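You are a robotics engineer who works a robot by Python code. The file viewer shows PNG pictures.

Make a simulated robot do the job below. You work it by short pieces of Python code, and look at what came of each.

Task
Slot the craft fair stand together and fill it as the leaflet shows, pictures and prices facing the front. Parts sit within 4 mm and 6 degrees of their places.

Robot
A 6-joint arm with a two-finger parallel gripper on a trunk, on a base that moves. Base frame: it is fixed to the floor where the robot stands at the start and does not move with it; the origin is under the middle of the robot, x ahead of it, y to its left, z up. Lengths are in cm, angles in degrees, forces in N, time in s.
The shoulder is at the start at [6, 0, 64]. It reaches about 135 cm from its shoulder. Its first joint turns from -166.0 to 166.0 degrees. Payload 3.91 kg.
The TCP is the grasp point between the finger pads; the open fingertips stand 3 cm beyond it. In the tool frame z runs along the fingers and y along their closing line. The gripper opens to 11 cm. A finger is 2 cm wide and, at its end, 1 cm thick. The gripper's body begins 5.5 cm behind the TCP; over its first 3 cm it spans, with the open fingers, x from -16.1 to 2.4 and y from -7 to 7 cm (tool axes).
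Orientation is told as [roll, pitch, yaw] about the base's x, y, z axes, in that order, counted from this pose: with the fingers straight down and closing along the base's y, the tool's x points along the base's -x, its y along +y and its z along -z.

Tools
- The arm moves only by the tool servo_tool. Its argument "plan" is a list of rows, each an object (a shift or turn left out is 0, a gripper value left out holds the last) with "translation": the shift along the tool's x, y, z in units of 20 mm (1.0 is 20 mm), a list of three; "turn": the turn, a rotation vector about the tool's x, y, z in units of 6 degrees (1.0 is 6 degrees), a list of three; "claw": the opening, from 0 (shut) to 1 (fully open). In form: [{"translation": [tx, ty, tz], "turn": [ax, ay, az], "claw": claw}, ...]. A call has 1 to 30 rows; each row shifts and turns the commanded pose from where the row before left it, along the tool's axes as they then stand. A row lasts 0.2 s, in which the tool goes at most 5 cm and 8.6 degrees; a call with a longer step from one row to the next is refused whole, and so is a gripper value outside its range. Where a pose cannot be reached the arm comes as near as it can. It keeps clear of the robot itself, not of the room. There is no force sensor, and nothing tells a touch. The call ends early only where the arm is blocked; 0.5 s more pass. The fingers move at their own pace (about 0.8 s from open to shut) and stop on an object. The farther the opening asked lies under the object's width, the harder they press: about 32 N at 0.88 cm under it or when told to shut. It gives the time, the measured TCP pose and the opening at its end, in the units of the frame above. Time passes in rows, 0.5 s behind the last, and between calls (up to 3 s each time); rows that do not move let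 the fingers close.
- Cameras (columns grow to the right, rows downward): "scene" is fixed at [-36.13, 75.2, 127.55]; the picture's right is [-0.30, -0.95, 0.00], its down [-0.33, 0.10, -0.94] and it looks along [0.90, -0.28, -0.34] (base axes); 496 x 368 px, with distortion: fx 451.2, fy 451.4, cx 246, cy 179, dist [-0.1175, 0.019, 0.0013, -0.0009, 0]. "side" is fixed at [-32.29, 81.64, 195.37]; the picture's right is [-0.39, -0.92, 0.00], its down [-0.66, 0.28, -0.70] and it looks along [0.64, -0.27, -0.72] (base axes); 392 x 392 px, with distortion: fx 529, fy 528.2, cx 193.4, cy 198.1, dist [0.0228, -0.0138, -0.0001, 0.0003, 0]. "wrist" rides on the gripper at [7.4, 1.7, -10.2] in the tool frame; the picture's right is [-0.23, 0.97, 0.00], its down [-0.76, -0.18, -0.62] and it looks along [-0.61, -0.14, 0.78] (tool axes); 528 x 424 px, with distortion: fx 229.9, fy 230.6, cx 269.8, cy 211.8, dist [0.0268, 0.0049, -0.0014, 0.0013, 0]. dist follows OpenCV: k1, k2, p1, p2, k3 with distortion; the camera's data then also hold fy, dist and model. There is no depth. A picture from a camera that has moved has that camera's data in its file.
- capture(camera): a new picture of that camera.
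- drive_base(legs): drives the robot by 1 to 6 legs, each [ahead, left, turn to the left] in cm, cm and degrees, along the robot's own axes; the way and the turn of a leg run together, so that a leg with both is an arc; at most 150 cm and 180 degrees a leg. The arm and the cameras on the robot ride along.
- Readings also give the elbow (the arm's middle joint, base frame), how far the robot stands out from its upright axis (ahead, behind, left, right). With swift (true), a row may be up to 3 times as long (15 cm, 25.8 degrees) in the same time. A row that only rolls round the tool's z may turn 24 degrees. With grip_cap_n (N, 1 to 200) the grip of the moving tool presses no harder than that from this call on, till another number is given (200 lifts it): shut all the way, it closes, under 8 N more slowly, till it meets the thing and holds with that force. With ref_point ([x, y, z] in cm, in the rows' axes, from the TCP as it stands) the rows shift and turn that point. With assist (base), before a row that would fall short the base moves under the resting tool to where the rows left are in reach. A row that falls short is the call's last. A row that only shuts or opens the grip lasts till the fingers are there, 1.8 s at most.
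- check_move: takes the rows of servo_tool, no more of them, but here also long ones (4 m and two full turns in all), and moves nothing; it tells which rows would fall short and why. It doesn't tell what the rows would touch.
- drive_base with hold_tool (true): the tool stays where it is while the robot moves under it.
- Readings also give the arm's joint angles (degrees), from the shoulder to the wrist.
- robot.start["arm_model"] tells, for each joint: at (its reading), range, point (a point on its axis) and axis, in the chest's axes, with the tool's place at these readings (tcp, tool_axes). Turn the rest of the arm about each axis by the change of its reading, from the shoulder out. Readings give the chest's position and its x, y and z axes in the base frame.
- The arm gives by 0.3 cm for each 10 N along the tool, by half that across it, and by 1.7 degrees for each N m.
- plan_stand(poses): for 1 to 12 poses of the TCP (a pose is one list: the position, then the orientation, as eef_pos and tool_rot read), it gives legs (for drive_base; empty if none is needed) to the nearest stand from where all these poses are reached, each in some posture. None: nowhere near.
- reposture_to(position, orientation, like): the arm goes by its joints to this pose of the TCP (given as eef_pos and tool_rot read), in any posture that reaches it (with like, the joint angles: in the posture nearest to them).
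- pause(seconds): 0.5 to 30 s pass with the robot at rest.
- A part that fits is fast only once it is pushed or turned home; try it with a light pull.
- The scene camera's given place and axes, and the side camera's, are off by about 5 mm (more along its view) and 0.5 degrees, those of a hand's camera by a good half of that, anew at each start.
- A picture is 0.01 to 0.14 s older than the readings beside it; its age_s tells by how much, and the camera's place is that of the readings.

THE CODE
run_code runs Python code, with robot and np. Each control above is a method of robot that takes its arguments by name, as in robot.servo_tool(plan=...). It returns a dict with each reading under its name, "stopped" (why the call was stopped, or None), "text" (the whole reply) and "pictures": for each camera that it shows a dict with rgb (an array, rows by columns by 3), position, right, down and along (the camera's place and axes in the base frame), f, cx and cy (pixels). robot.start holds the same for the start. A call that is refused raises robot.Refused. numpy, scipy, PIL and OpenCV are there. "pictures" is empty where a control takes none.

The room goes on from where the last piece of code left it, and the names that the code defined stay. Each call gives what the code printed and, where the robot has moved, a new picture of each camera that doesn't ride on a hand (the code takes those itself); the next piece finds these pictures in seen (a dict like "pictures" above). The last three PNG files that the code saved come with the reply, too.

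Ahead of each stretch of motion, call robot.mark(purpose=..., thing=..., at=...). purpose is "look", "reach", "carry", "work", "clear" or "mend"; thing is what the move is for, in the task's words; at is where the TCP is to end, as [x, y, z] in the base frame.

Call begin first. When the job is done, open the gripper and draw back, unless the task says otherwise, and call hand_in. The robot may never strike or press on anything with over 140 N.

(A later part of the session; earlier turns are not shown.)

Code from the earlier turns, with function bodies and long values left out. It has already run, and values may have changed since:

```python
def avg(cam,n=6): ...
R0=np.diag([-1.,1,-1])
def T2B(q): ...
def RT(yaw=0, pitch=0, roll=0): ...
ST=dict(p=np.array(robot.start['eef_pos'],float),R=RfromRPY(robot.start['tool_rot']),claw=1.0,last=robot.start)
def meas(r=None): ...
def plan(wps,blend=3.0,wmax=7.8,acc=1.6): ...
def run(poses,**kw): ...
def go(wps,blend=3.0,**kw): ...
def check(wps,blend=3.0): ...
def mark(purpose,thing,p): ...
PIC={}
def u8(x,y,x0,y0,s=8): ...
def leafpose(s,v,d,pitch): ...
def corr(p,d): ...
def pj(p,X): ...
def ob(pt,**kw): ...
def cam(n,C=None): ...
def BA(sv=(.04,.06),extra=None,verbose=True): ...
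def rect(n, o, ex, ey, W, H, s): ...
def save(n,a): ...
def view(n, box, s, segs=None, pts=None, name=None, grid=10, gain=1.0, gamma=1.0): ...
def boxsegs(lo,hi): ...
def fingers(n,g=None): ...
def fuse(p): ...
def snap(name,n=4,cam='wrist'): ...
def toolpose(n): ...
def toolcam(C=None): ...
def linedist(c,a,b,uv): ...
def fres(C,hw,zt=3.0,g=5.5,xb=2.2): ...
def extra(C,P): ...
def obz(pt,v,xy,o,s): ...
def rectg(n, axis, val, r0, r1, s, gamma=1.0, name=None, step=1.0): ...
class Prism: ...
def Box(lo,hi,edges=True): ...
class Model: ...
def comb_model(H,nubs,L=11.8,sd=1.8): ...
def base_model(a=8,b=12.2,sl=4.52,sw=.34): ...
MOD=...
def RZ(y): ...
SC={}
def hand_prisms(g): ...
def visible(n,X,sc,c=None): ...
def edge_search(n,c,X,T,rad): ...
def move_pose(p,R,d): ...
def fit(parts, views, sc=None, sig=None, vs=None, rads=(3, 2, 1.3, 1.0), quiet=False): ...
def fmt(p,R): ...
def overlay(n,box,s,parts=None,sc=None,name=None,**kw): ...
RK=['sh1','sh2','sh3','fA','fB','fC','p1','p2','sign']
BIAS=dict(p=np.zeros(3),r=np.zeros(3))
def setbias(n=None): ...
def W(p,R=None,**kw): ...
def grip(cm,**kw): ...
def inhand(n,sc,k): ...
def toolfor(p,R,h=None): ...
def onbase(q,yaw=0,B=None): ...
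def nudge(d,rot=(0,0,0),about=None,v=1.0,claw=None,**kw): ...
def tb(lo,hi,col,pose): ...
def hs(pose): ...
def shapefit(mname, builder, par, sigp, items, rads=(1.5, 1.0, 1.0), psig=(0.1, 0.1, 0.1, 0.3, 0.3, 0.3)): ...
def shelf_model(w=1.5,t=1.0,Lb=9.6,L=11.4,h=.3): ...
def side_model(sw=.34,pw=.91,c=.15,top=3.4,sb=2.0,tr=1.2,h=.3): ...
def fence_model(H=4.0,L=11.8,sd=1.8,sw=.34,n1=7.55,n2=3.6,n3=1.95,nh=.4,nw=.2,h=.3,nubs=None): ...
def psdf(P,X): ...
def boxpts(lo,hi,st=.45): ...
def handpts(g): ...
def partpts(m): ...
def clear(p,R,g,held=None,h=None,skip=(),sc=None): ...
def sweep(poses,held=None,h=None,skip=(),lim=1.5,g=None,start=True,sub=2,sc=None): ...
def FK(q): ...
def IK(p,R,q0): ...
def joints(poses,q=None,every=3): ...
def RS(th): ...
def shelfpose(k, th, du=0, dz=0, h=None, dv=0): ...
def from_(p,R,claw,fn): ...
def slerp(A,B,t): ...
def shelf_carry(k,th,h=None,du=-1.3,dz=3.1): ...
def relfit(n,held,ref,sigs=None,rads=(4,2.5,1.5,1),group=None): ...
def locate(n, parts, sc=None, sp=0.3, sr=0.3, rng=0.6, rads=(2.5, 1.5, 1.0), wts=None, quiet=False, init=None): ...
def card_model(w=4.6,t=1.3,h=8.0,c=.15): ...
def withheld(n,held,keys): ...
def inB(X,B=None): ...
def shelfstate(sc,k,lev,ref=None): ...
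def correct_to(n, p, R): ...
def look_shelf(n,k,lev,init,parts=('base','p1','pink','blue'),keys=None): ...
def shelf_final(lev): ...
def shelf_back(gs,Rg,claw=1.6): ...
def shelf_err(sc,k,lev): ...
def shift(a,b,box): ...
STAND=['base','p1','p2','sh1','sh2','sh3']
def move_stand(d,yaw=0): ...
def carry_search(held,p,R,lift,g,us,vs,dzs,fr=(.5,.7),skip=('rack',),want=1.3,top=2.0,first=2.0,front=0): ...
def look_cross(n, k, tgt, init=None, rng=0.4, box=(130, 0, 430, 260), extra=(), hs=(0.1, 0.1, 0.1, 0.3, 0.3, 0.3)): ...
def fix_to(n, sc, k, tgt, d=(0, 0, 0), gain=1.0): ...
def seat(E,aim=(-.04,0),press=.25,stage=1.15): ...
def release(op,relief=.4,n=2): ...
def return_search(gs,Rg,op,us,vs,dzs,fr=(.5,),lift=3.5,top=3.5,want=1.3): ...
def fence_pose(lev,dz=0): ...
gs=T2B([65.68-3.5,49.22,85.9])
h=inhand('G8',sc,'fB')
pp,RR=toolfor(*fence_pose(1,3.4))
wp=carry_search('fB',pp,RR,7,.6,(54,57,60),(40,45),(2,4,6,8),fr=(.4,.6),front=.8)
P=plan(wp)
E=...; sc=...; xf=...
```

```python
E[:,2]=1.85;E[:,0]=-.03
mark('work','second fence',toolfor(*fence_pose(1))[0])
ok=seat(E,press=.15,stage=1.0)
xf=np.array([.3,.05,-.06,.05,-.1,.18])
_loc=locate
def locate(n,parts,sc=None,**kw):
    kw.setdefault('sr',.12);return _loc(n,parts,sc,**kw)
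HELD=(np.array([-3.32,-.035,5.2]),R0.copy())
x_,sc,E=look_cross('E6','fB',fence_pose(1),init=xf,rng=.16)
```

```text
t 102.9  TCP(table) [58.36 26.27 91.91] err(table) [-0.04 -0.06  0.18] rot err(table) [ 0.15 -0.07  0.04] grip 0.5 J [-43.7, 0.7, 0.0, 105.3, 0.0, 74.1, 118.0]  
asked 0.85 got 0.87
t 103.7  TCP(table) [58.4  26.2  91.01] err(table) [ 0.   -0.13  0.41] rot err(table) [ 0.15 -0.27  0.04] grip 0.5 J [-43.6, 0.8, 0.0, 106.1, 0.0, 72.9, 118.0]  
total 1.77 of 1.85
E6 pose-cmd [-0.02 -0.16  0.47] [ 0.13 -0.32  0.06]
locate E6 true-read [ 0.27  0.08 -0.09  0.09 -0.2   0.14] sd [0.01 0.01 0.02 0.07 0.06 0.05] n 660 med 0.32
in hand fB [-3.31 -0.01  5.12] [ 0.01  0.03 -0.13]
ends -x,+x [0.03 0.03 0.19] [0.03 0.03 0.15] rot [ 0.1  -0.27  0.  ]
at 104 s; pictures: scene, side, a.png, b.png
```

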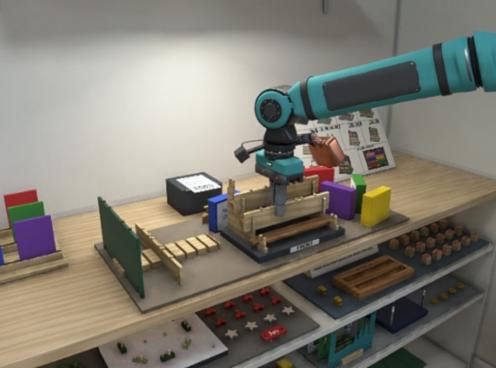

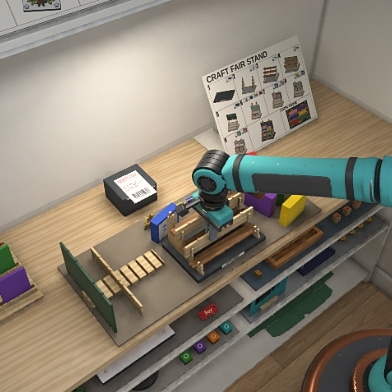

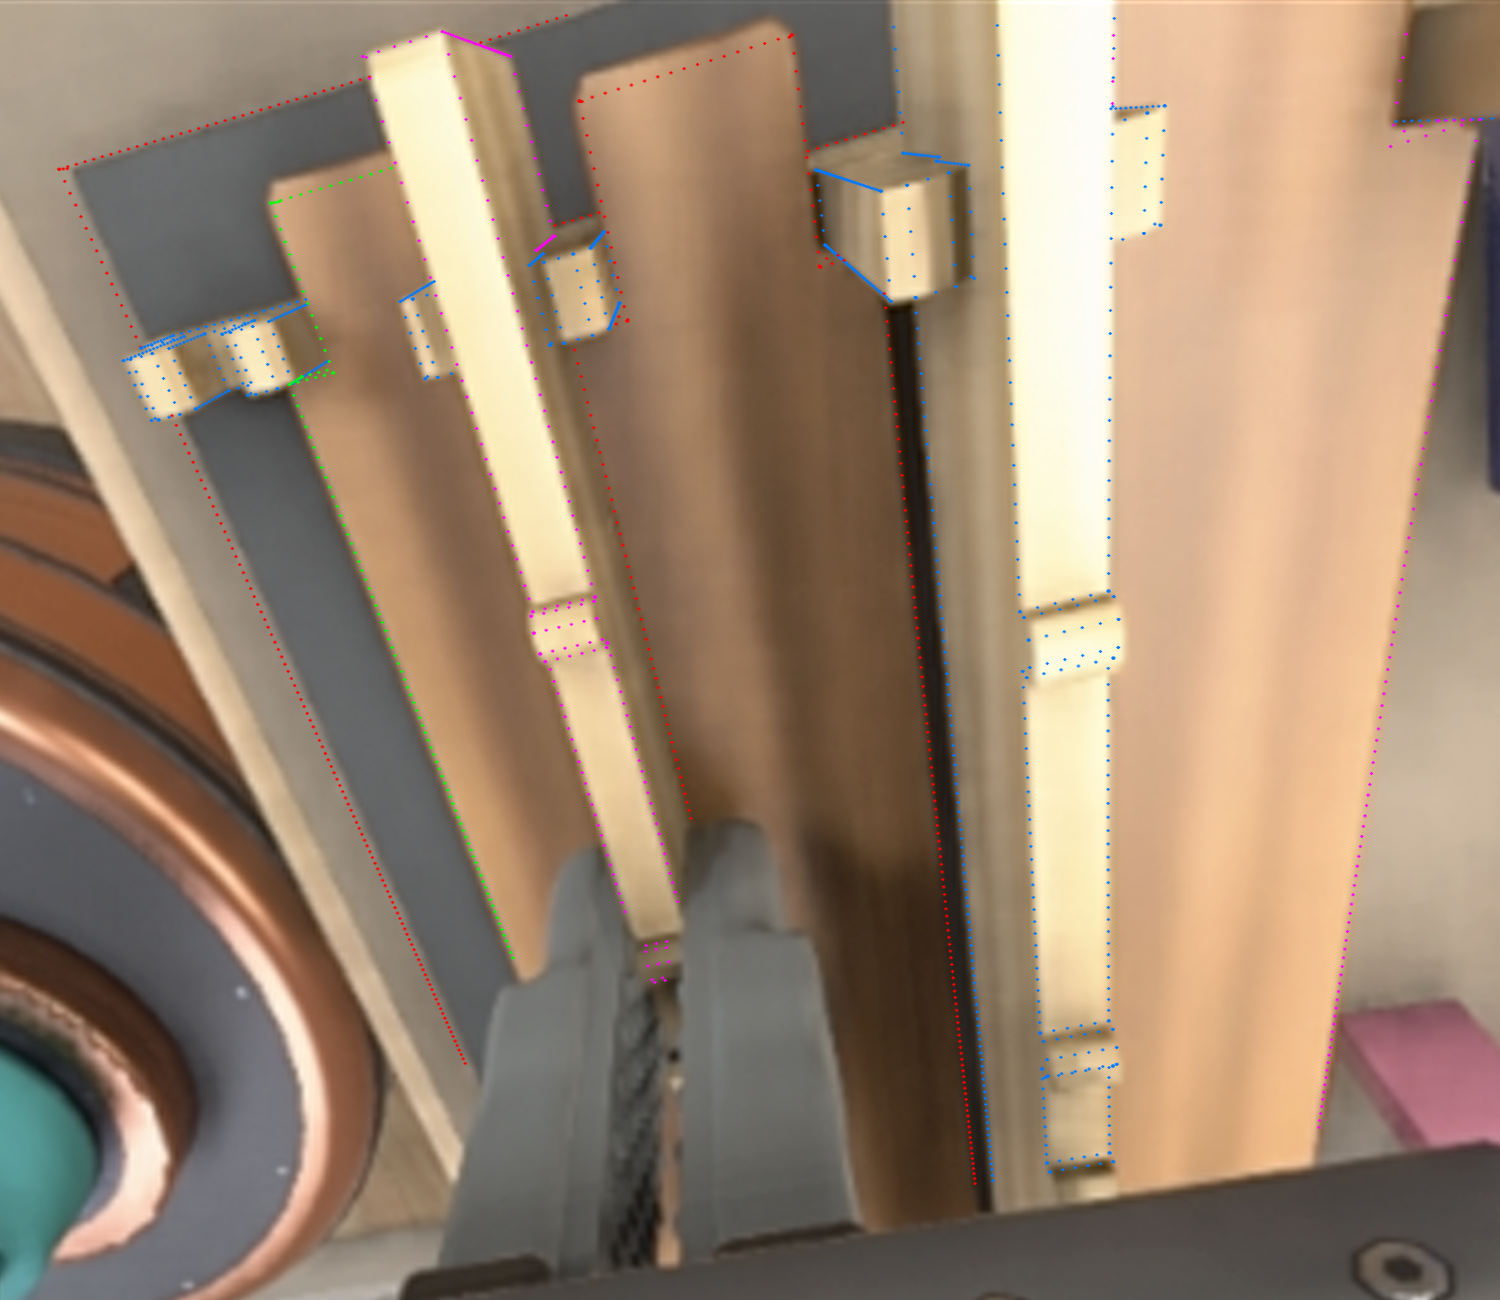

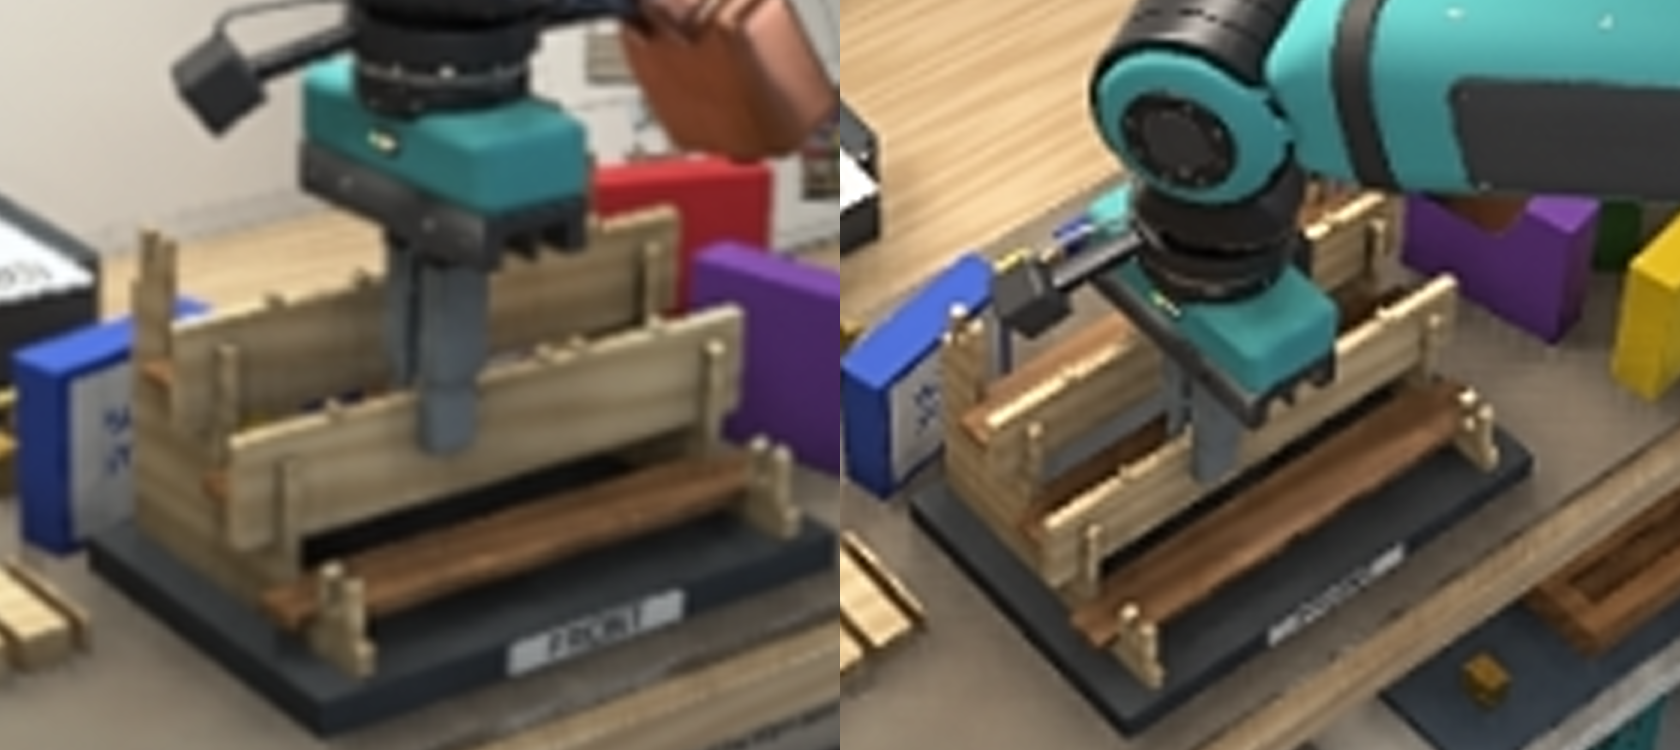

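```python
PIC['Sl']=PIC['S_']
mark('clear','second fence',meas()[0]+[0,0,3.5])
release(1.5,.25);SC['fB'][1:]=fence_pose(1);STAND.append('fB')
snap('E7');sc={k:list(SC[k]) for k in STAND};locate('E7',['p2','fA','fB'],init=xf,rng=.16)
fit(['base','p2','sh1','sh2','sh3','fA','fB'],['E7'],sc=sc,sig={k:[.15,.15,.1,.15,.15,.15] for k in SC},rads=(3,2,1.2))
overlay('E7',(130,0,430,260),5,sc=sc,name='a.png',grid=0,gamma=.8)
BIAS['p']=T2B([-.17,-.17,.32]);BIAS['r']=T2B(np.radians([.3,-.2,0]))
gs=T2B([65.7-3.5,51.8,85.9]);wp=return_search(gs,RT(-.05),1.7,(59,),(36,42),(4,6),fr=(.5,.65));P=plan(wp);sweep(P)
mark('reach','third fence',gs)
run(P);grip(0)
snap('G9');sc={k:list(v) for k,v in SC.items()}
fit(['fC','sign'],['G9'],sc=sc,sig={k:[.15,.15,.05,.2,.1,.3] for k in RK},rads=(4,2.5,1.5,1))
h=inhand('G9',sc,'fC');HELD=(np.array([h[0][0],-.035,h[0][2]-.05]),R0.copy())
BIAS['p']=T2B([.2,-.1,.15]);BIAS['r']=T2B(np.radians([.05,-.25,.2]))
pp,RR=toolfor(*fence_pose(0,3.4))
wp=carry_search('fC',pp,RR,5,.6,(50,53,56),(42,47),(2,4,6,8),fr=(.4,.6),front=.8);P=plan(wp);sweep(P,'fC',g=.6,skip=('rack',))
PIC['S5']=avg('scene');save('b.png',np.hstack([view('Sl',(215,160,355,275),6,grid=10),view('S5',(215,160,355,275),6,grid=10)]))
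```

```text
t 104.6  TCP(table) [58.24 26.28 90.99] err(table) [-0.15 -0.05  0.14] rot err(table) [ 0.05 -0.17  0.24] grip 1.53 J [-43.7, 0.8, 0.0, 106.1, 0.0, 72.9, 118.1]  
E7 pose-cmd [-0.15 -0.03  0.11] [ 0.14 -0.2   0.19]
locate E7 true-read [ 0.35  0.04 -0.09 -0.08 -0.01  0.08] sd [0.   0.01 0.01 0.07 0.08 0.04] n 541 med 0.25
base [60.73 22.89 82.34] [ 0.   -0.01 -0.07] d [ 0.09 -0.03 -0.01  0.   -0.01 -0.01] sd [0.04 0.01 0.09 0.14 0.15 0.09] {'E7': (101, 0.08)}
p2 [60.67 32.92 82.34] [ 0.03 -0.01 -0.05] d [ 0.    0.   -0.04  0.03 -0.01  0.01] sd [0.01 0.01 0.03 0.11 0.12 0.08] {'E7': (221, 0.24)}
sh1 [64.67 22.92 89.74] [-89.99   0.01  89.91] d [-0.    0.13 -0.03  0.01  0.03  0.01] sd [0.02 0.09 0.05 0.15 0.12 0.14] {'E7': (63, 0.37)}
sh2 [60.6  23.04 86.99] [-90.    -0.02  89.92] d [ 0.12 -0.12  0.04  0.    0.02 -0.02] sd [0.01 0.08 0.02 0.15 0.11 0.15] {'E7': (123, 0.25)}
sh3 [56.6  23.07 83.89] [-90.    -0.01  89.97] d [ 0.14 -0.02  0.04 -0.   -0.03 -0.01] sd [0.01 0.13 0.05 0.15 0.13 0.15] {'E7': (59, 0.08)}
fA [62.62 22.92 88.7 ] [ -0.16   0.02 -90.09] d [ 0.   -0.02  0.01 -0.16  0.02 -0.03] sd [0.03 0.02 0.05 0.13 0.14 0.08] {'E7': (160, 0.25)}
fB [58.63 22.93 85.62] [  0.02   0.01 -90.06] d [-0.01 -0.01 -0.07  0.02  0.01  0.  ] sd [0.01 0.01 0.02 0.13 0.13 0.07] {'E7': (164, 0.16)}
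best (1.3, -17, -33.7, 1.76) (59, 36, 6, 0.65)
17 rows; nearest: tip-fB 0.01@0.5, tip-fC 0.48@15.5, tip-rack 0.74@17, fing-fC 0.88@17
t 108.7  TCP(table) [62.22 52.03 85.93] err(table) [-0.15  0.06  0.35] rot err(table) [ 0.1  -0.1   0.05] grip 1.65 J [-59.3, 19.1, 0.0, 88.0, -0.1, 72.8, 43.5]  
t 109.3  TCP(table) [62.18 51.88 85.72] err(table) [-0.19 -0.09  0.14] rot err(table) [ 0.    0.   -0.05] grip 0.56 J [-59.3, 19.2, 0.0, 88.0, -0.2, 73.0, 43.7]  
G9 pose-cmd [-0.13 -0.06  0.22] [-0.03 -0.02 -0.01]
fC [65.7  51.85 80.71] [-0.18 -0.06 -0.21] d [ 0.05  0.02  0.    0.   -0.   -0.16] sd [0.01 0.03 0.04 0.2  0.1  0.13] {'G9': (156, 0.23)}
sign [65.66 59.48 80.78] [-0.38  0.1   0.04] d [ 0.   -0.04 -0.    0.01 -0.    0.02] sd [0.02 0.04 0.05 0.2  0.1  0.22] {'G9': (55, 0.17)}
in hand fC [-3.48 -0.03  5.08] [ 0.15 -0.24 -0.15]
best (0.7, -16, 0.7) (50, 47, 8, 0.6)
16 rows; nearest: part-p1 0.33@16, part-p2 0.34@16, part-table 0.68@0.5, part-fA 0.70@8.5
at 109 s; pictures: scene, side, a.png, b.png
```

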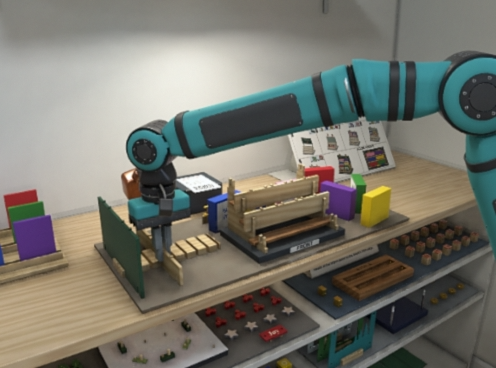

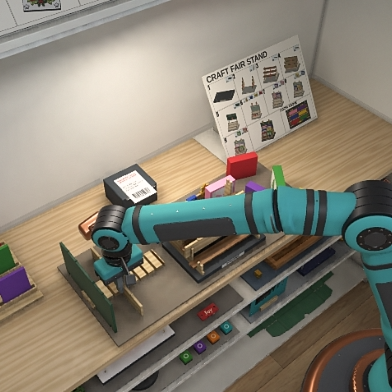

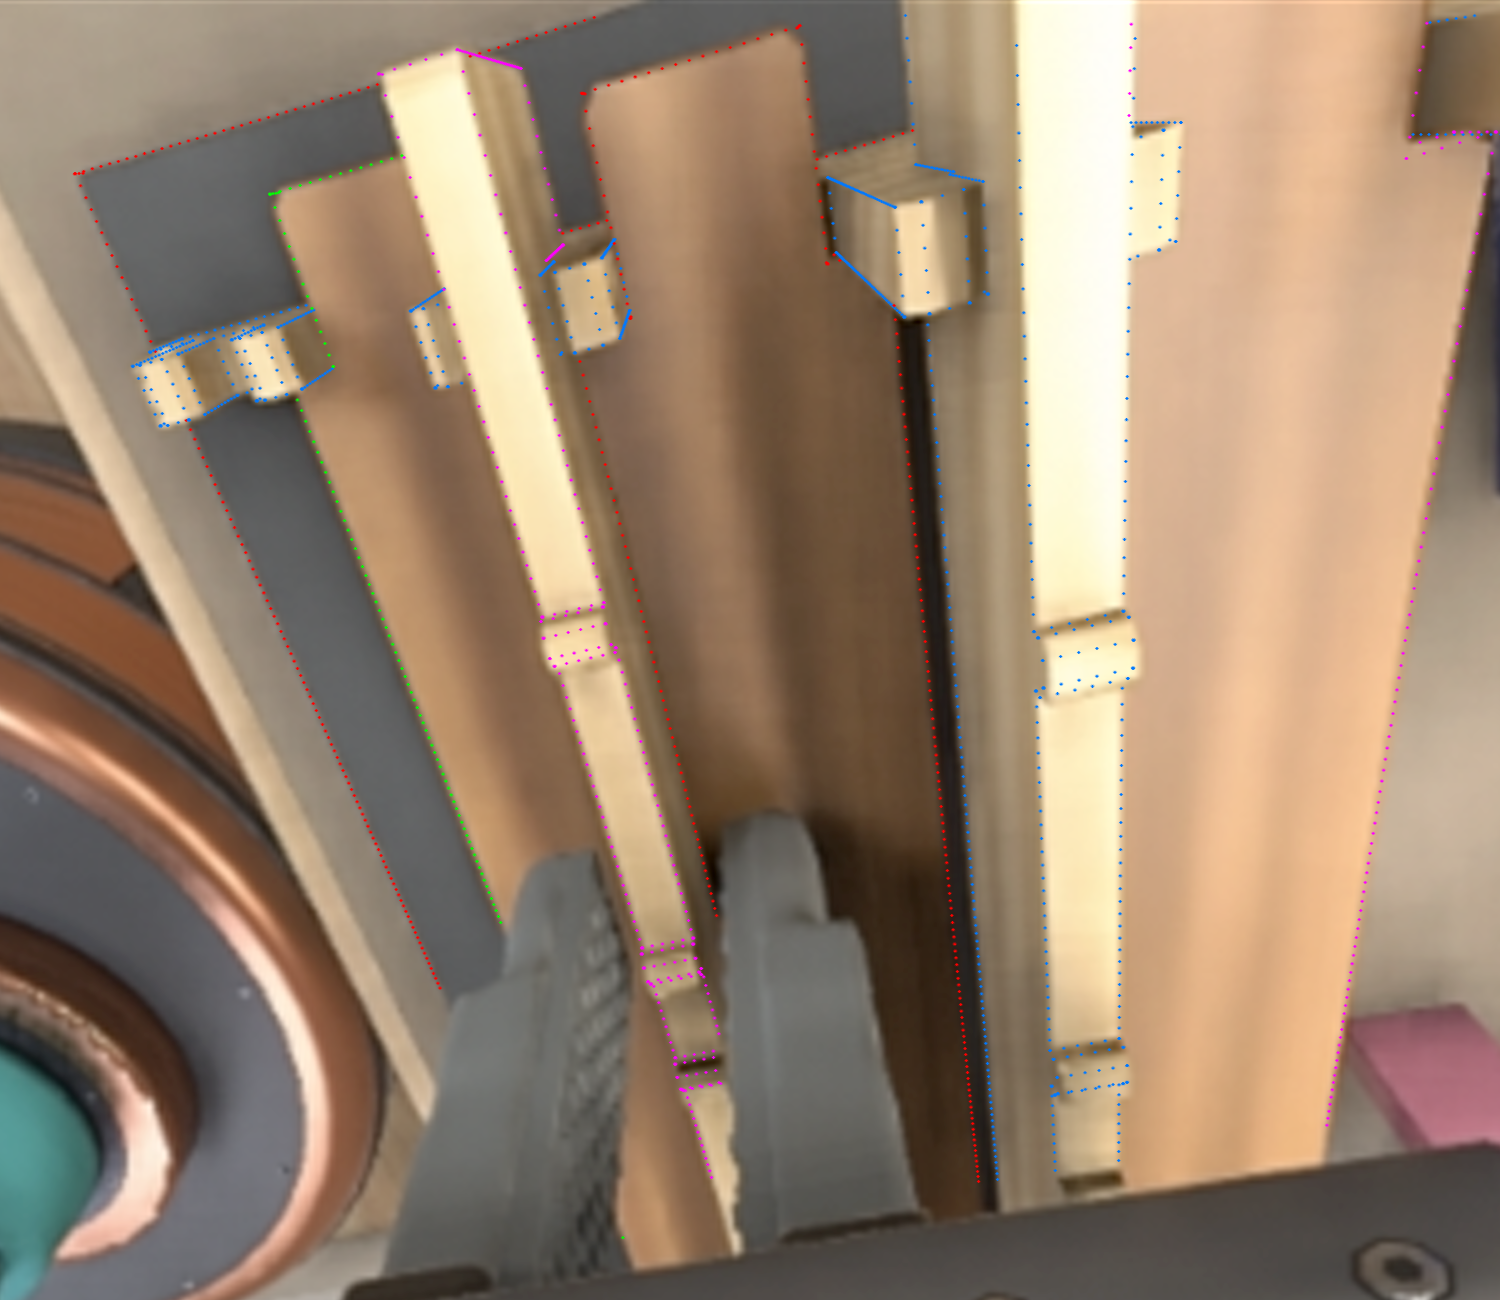

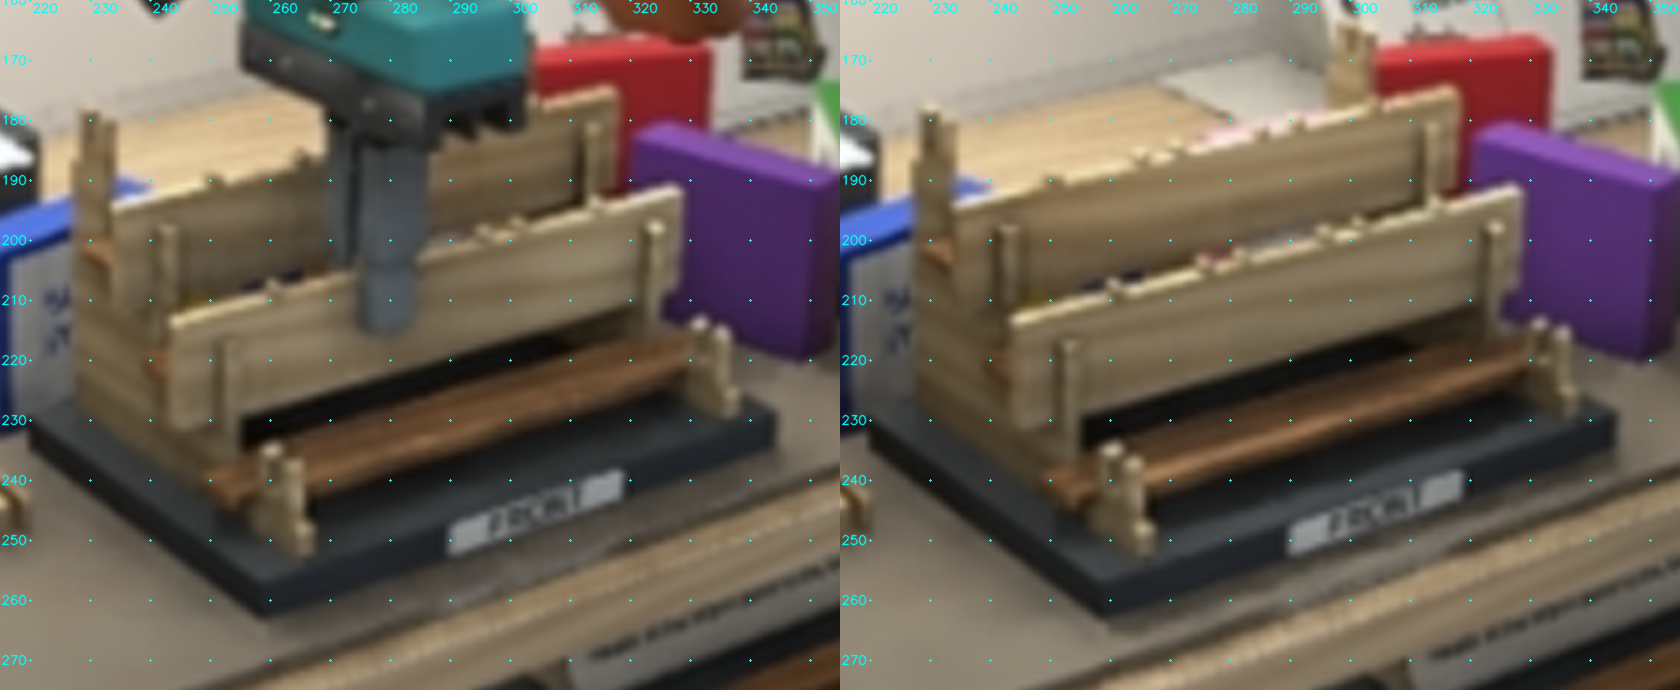

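```python
m=base_model();MOD['base']=Model([Box((-7.93,-12.22,-1.6),(8.07,12.18,0))])
MOD['shelf']=shelf_model(1.6,1.0,9.6,11.38,.3);MOD['fence']=fence_model(4.0,11.77,1.65,.33,7.55,3.65,1.95,.35,.24,.305)
for k in ('sh1','sh2','sh3'): SC[k][1]=SC[k][1]+T2B([-.03,.05,0])
wp=carry_search('fC',pp,RR,5,.6,(46,49,52),(44,49),(2,5,8),fr=(.45,.6,.75),front=1.);P=plan(wp);b=sweep(P,'fC',g=.6,skip=('rack',));Q=joints(P)
if min(v[0] for k,v in b.items() if k[1] in('fA','fB','sign','sh1','sh2','blue'))>.9 if any(k[1] in('fA','fB','sign','sh1','sh2','blue') for k in b) else True:
    mark('carry','third fence',toolfor(*fence_pose(0))[0])
    run(P)
    x_,sc,E=look_cross('E8','fC',fence_pose(0),init=xf,rng=.24)
    if np.abs(E[:,:2]).max()<.5 and E[:,2].min()>3.05:
        pc,Rc=fix_to('E8',sc,'fC',fence_pose(0),(-.03,0,1.9))
        go([dict(p=pc+[0,0,1.2],R=Rc,v=.5,b=.1),dict(p=pc,v=.6)])
        x_,sc,E=look_cross('E9','fC',fence_pose(0),init=x_,rng=.16)
```

```text
best (1.3, -16, 1.96) (46, 49, 8, 0.45)
16 rows; nearest: part-p1 0.34@16, part-p2 0.34@16, part-table 0.66@0.5
J min [-66.  -3.   0.  85.  -0.  73.  44.] max [-46.  19.   0. 109.   0.  81. 120.] step [3. 3. 0. 3. 0. 3. 9.] end [-46.  -2.   0. 109.   0.  73. 120.]
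t 113.0  TCP(table) [54.39 26.31 90.98] err(table) [-0.09 -0.19  0.01] rot err(table) [-0.05 -0.15  0.16] grip 0.56 J [-45.7, -2.4, 0.0, 109.5, -0.1, 73.0, 120.2]  
E8 pose-cmd [-0.11 -0.17  0.07] [-0.06 -0.11  0.15]
locate E8 true-read [ 0.27  0.06 -0.13 -0.08 -0.08  0.05] sd [0.01 0.01 0.01 0.07 0.07 0.05] n 780 med 0.27
in hand fC [-3.46 -0.01  5.04] [ 0.16  0.04 -0.11]
ends -x,+x [ 0.   -0.01  3.16] [-0.04 -0.    3.22] rot [-0.16 -0.1  -0.11]
t 114.2  TCP(table) [54.33 26.36 89.78] err(table) [-0.14 -0.14  0.09] rot err(table) [ 0.09 -0.35 -0.05] grip 0.56 J [-45.8, -2.1, 0.0, 110.5, 0.0, 71.4, 120.2]  
E9 pose-cmd [-0.11 -0.05  0.06] [ 0.07 -0.37  0.  ]
locate E9 true-read [ 0.35  0.05 -0.1  -0.01 -0.01  0.08] sd [0.01 0.01 0.01 0.07 0.07 0.05] n 689 med 0.33
in hand fC [-3.46 -0.02  5.03] [ 0.04 -0.01 -0.11]
ends -x,+x [0.06 0.12 1.95] [0.02 0.12 1.89] rot [ 0.16 -0.07 -0.12]
at 114 s; pictures: scene, side, a.png, b.png
```

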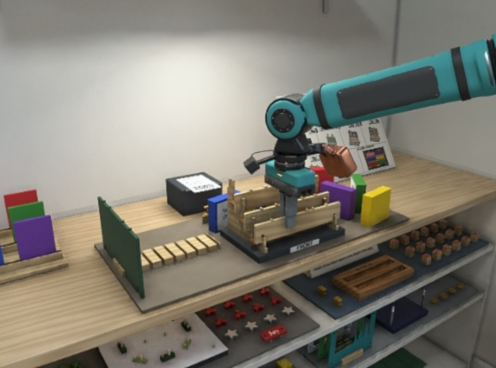

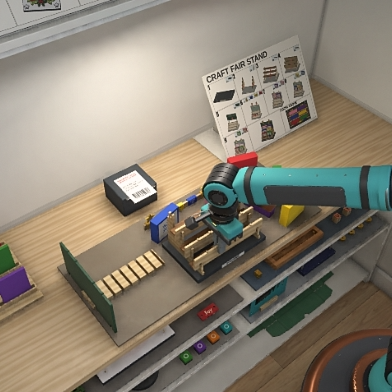

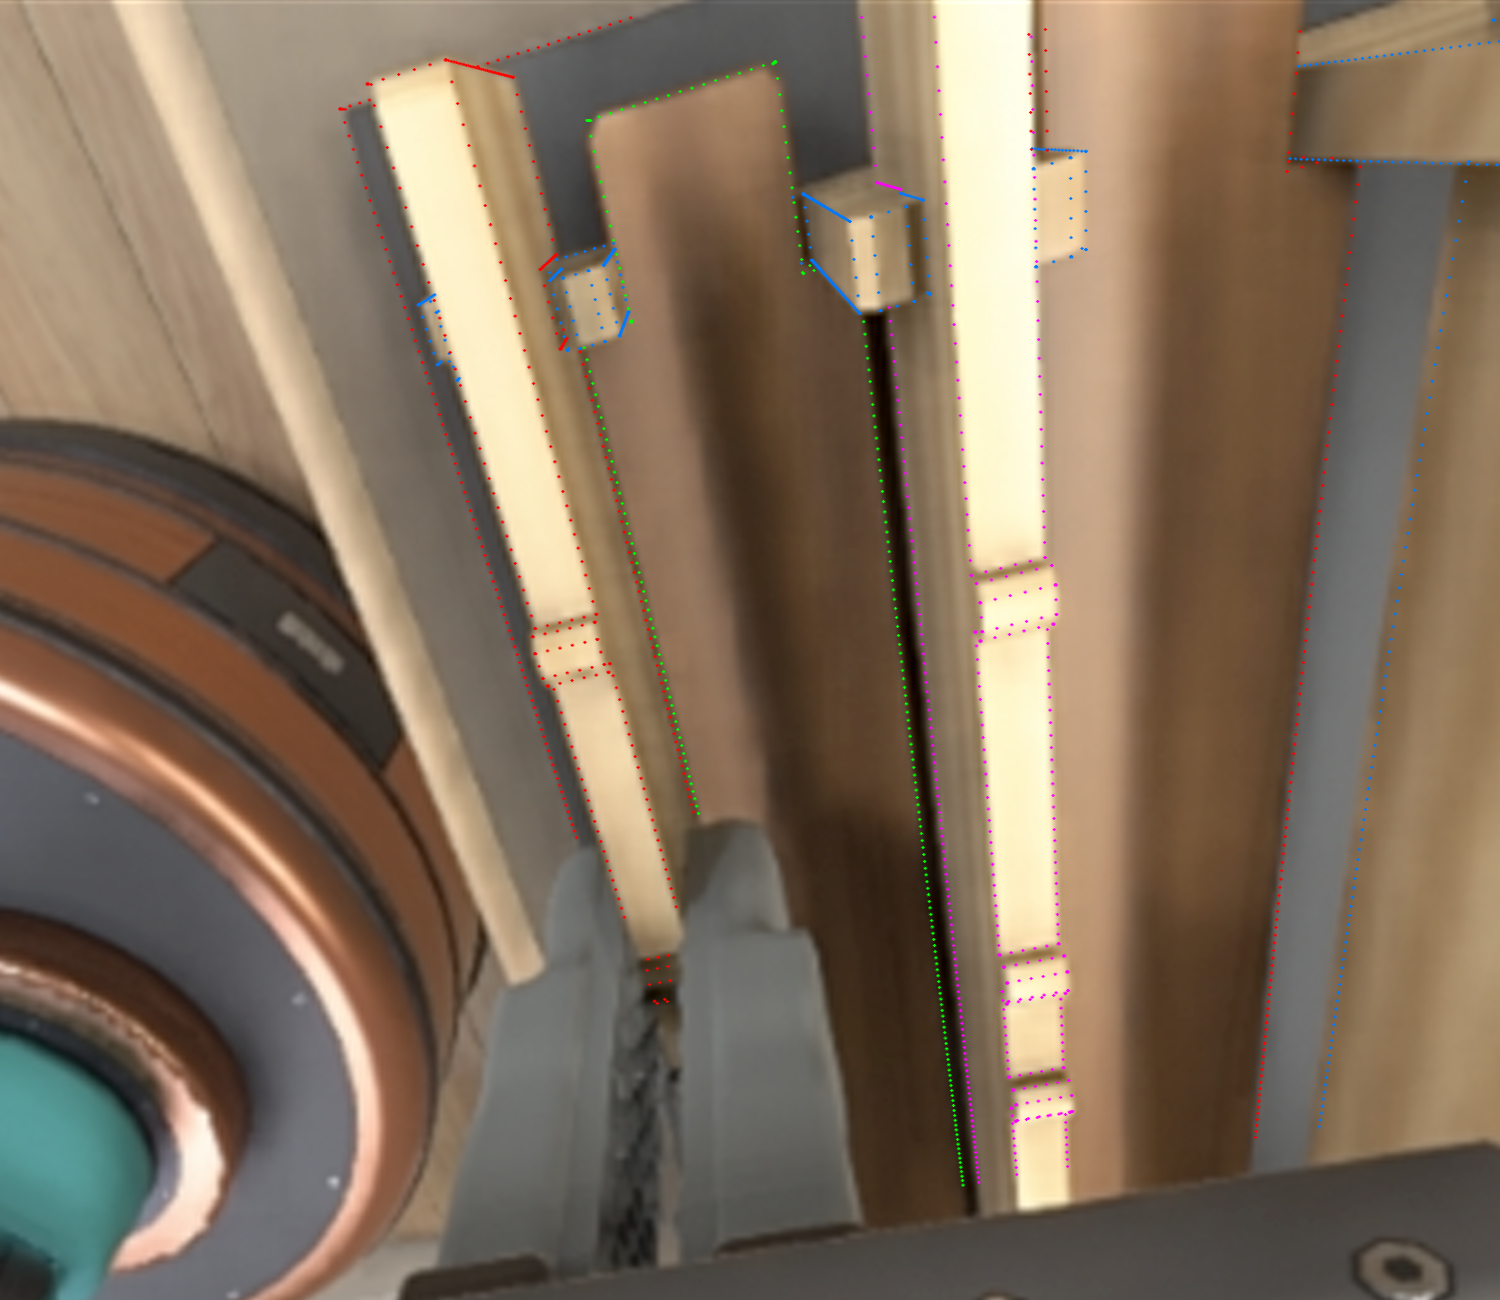

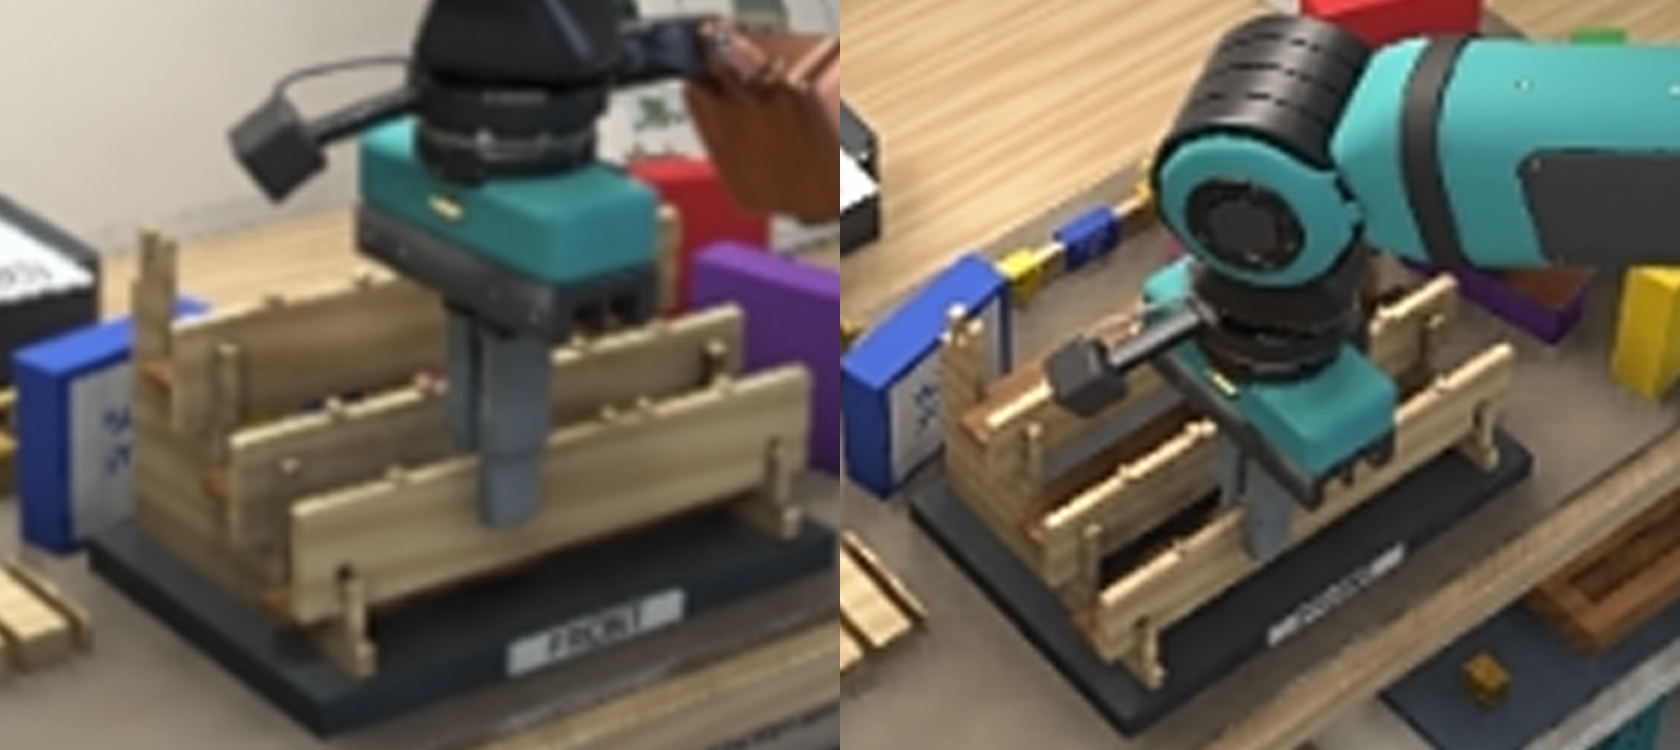

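```python
mark('work','third fence',toolfor(*fence_pose(0))[0])
ok=seat(E,aim=(-.04,.01),press=.15,stage=1.0)
HELD=(np.array([-3.46,-.025,5.04]),R0.copy())
x_,sc,E=look_cross('E10','fC',fence_pose(0),init=x_,rng=.16)
```

```text
t 115.2  TCP(table) [54.35 26.17 89.16] err(table) [-0.04 -0.22  0.39] rot err(table) [ 0.19 -0.55 -0.06] grip 0.56 J [-45.7, -2.2, 0.0, 111.3, 0.0, 70.5, 120.1]  
asked 0.92 got 0.62
E10 pose-cmd [-0.08 -0.08  0.43] [ 0.14 -0.55  0.03]
locate E10 true-read [ 0.27  0.05 -0.14 -0.12 -0.03  0.12] sd [0.01 0.01 0.01 0.07 0.07 0.05] n 606 med 0.32
in hand fC [-3.46 -0.01  5.03] [0.08 0.03 0.  ]
ends -x,+x [-0.06 -0.01  1.36] [-0.04 -0.01  1.31] rot [ 0.16 -0.31  0.07]
at 115 s; pictures: scene, side, a.png, b.png
```

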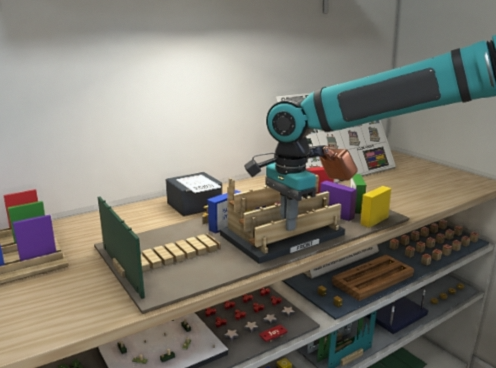

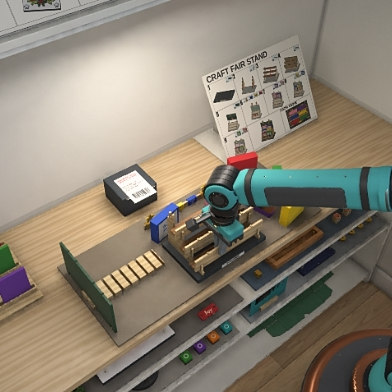

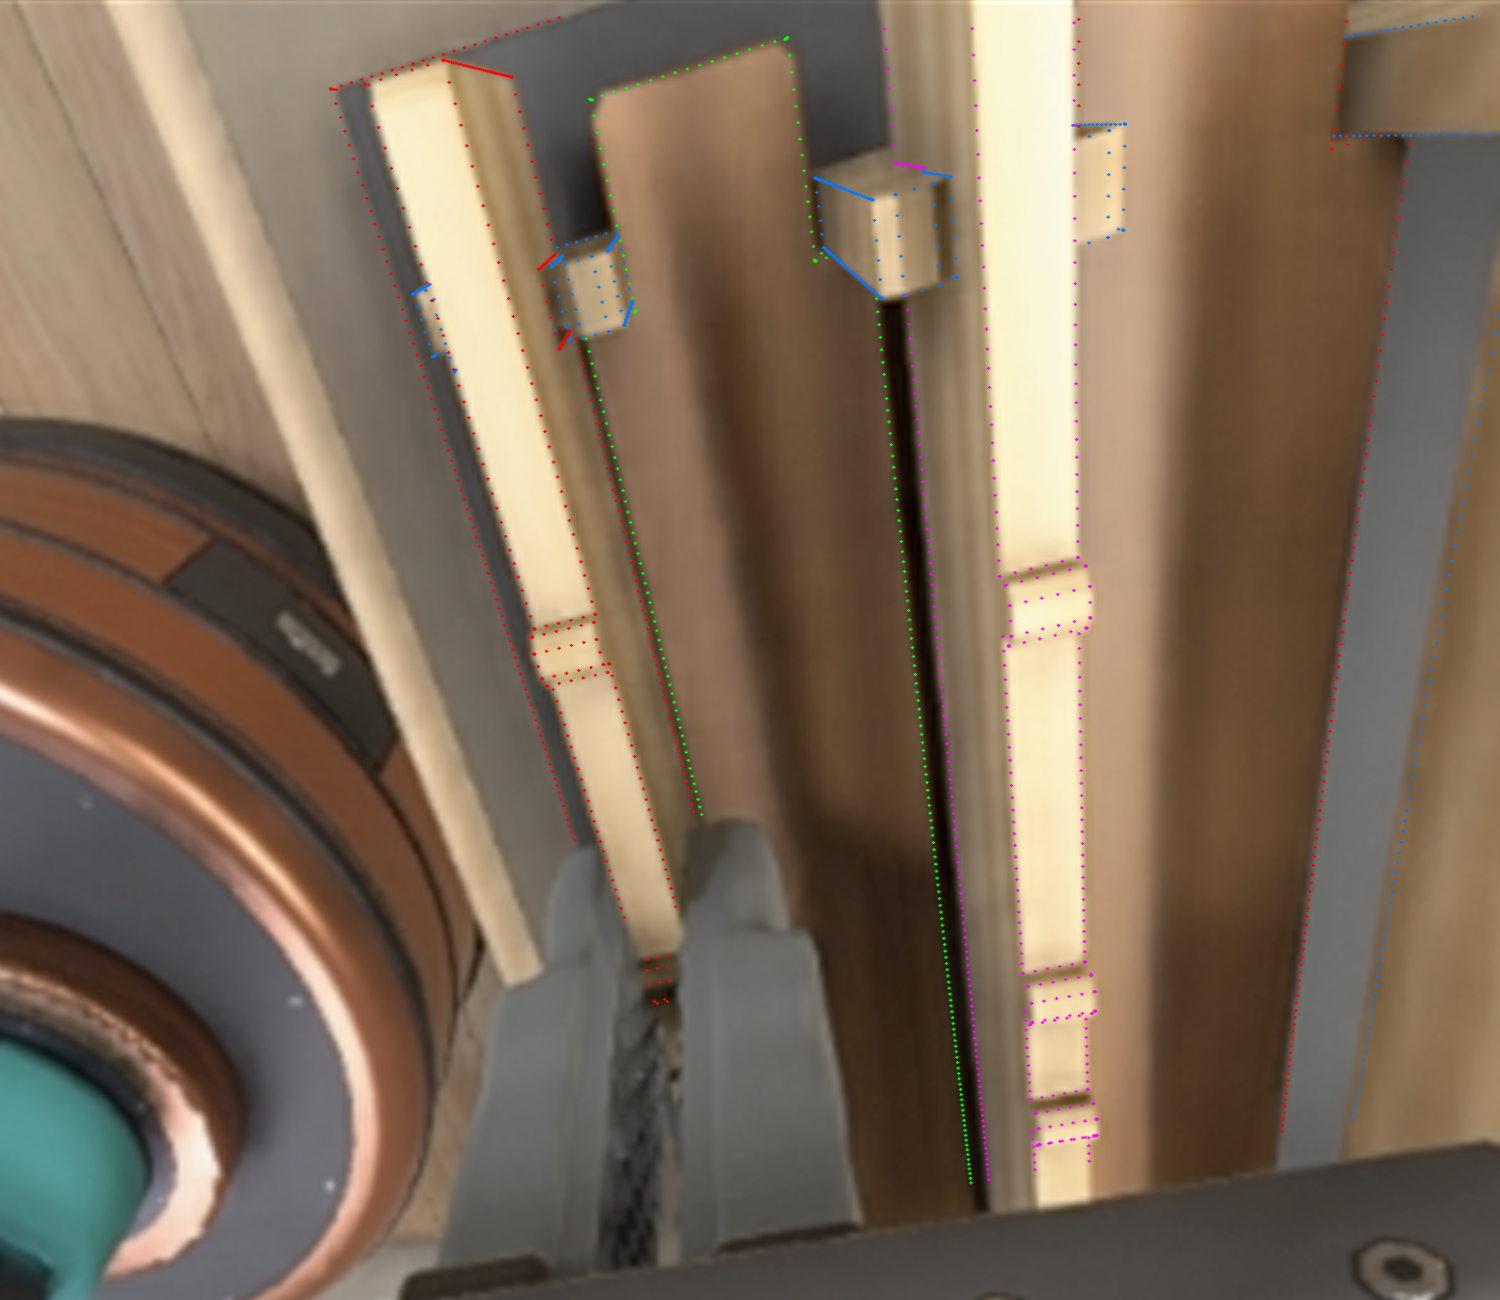

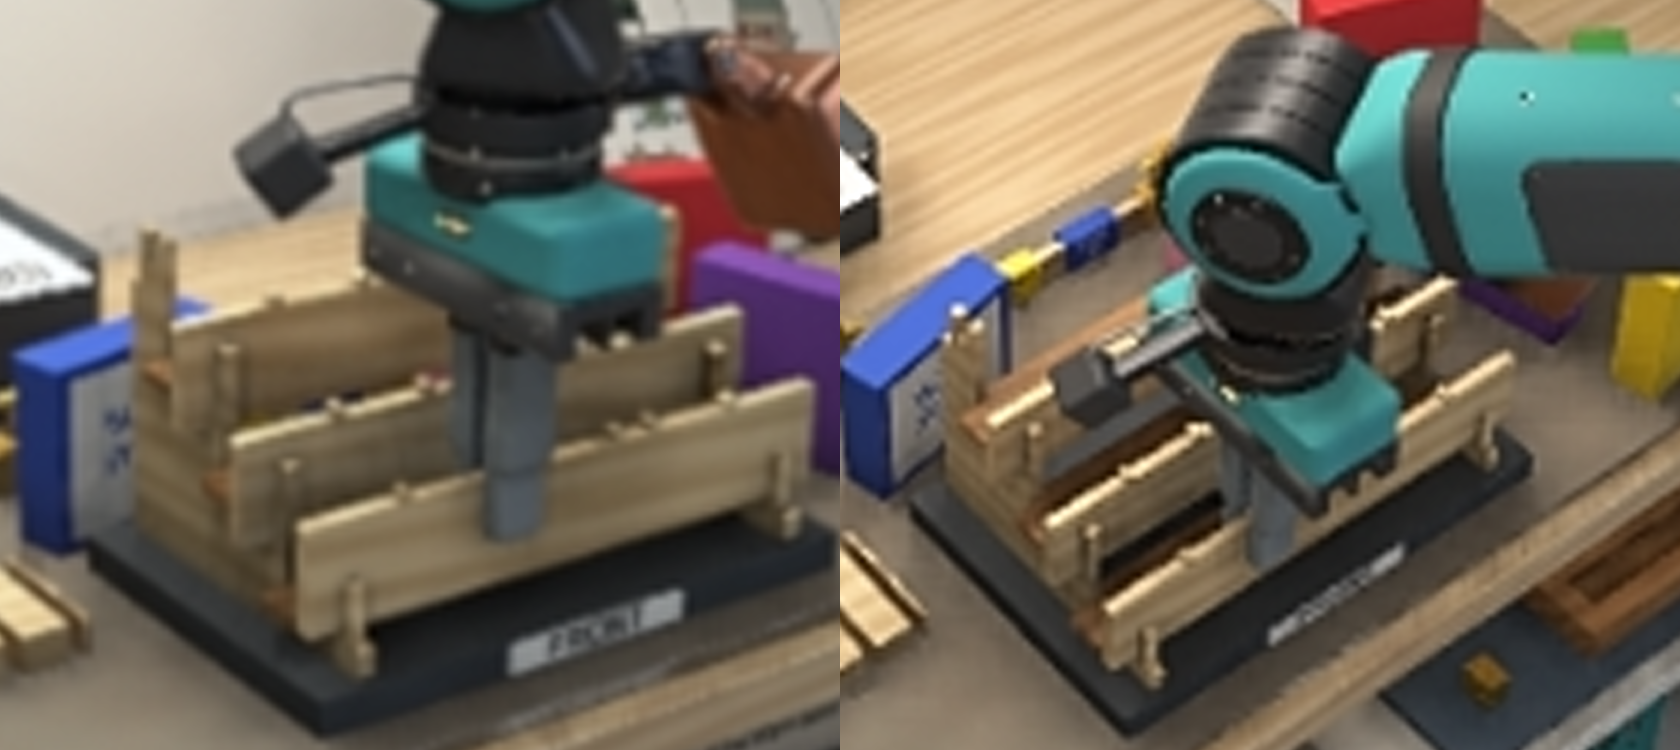

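```python
z1=meas()[0][2]
nudge((.09,0,.05),v=.2);print('down',z1-meas()[0][2])
x_,sc,E=look_cross('E11','fC',fence_pose(0),init=x_,rng=.16)
```

```text
t 115.5  TCP(table) [54.36 26.17 89.16] err(table) [-0.12 -0.22  0.34] rot err(table) [ 0.19 -0.55 -0.06] grip 0.56 J [-45.7, -2.2, 0.0, 111.3, 0.0, 70.5, 120.1]  
down 0.0
E11 pose-cmd [-0.16 -0.08  0.37] [ 0.14 -0.56  0.02]
locate E11 true-read [ 0.27  0.06 -0.14 -0.1  -0.03  0.1 ] sd [0.01 0.01 0.01 0.07 0.07 0.05] n 604 med 0.31
in hand fC [-3.46 -0.02  5.02] [0.06 0.01 0.  ]
ends -x,+x [-0.05 -0.01  1.36] [-0.04 -0.01  1.3 ] rot [ 0.16 -0.3   0.03]
at 116 s; pictures: scene, side, a.png, b.png
```

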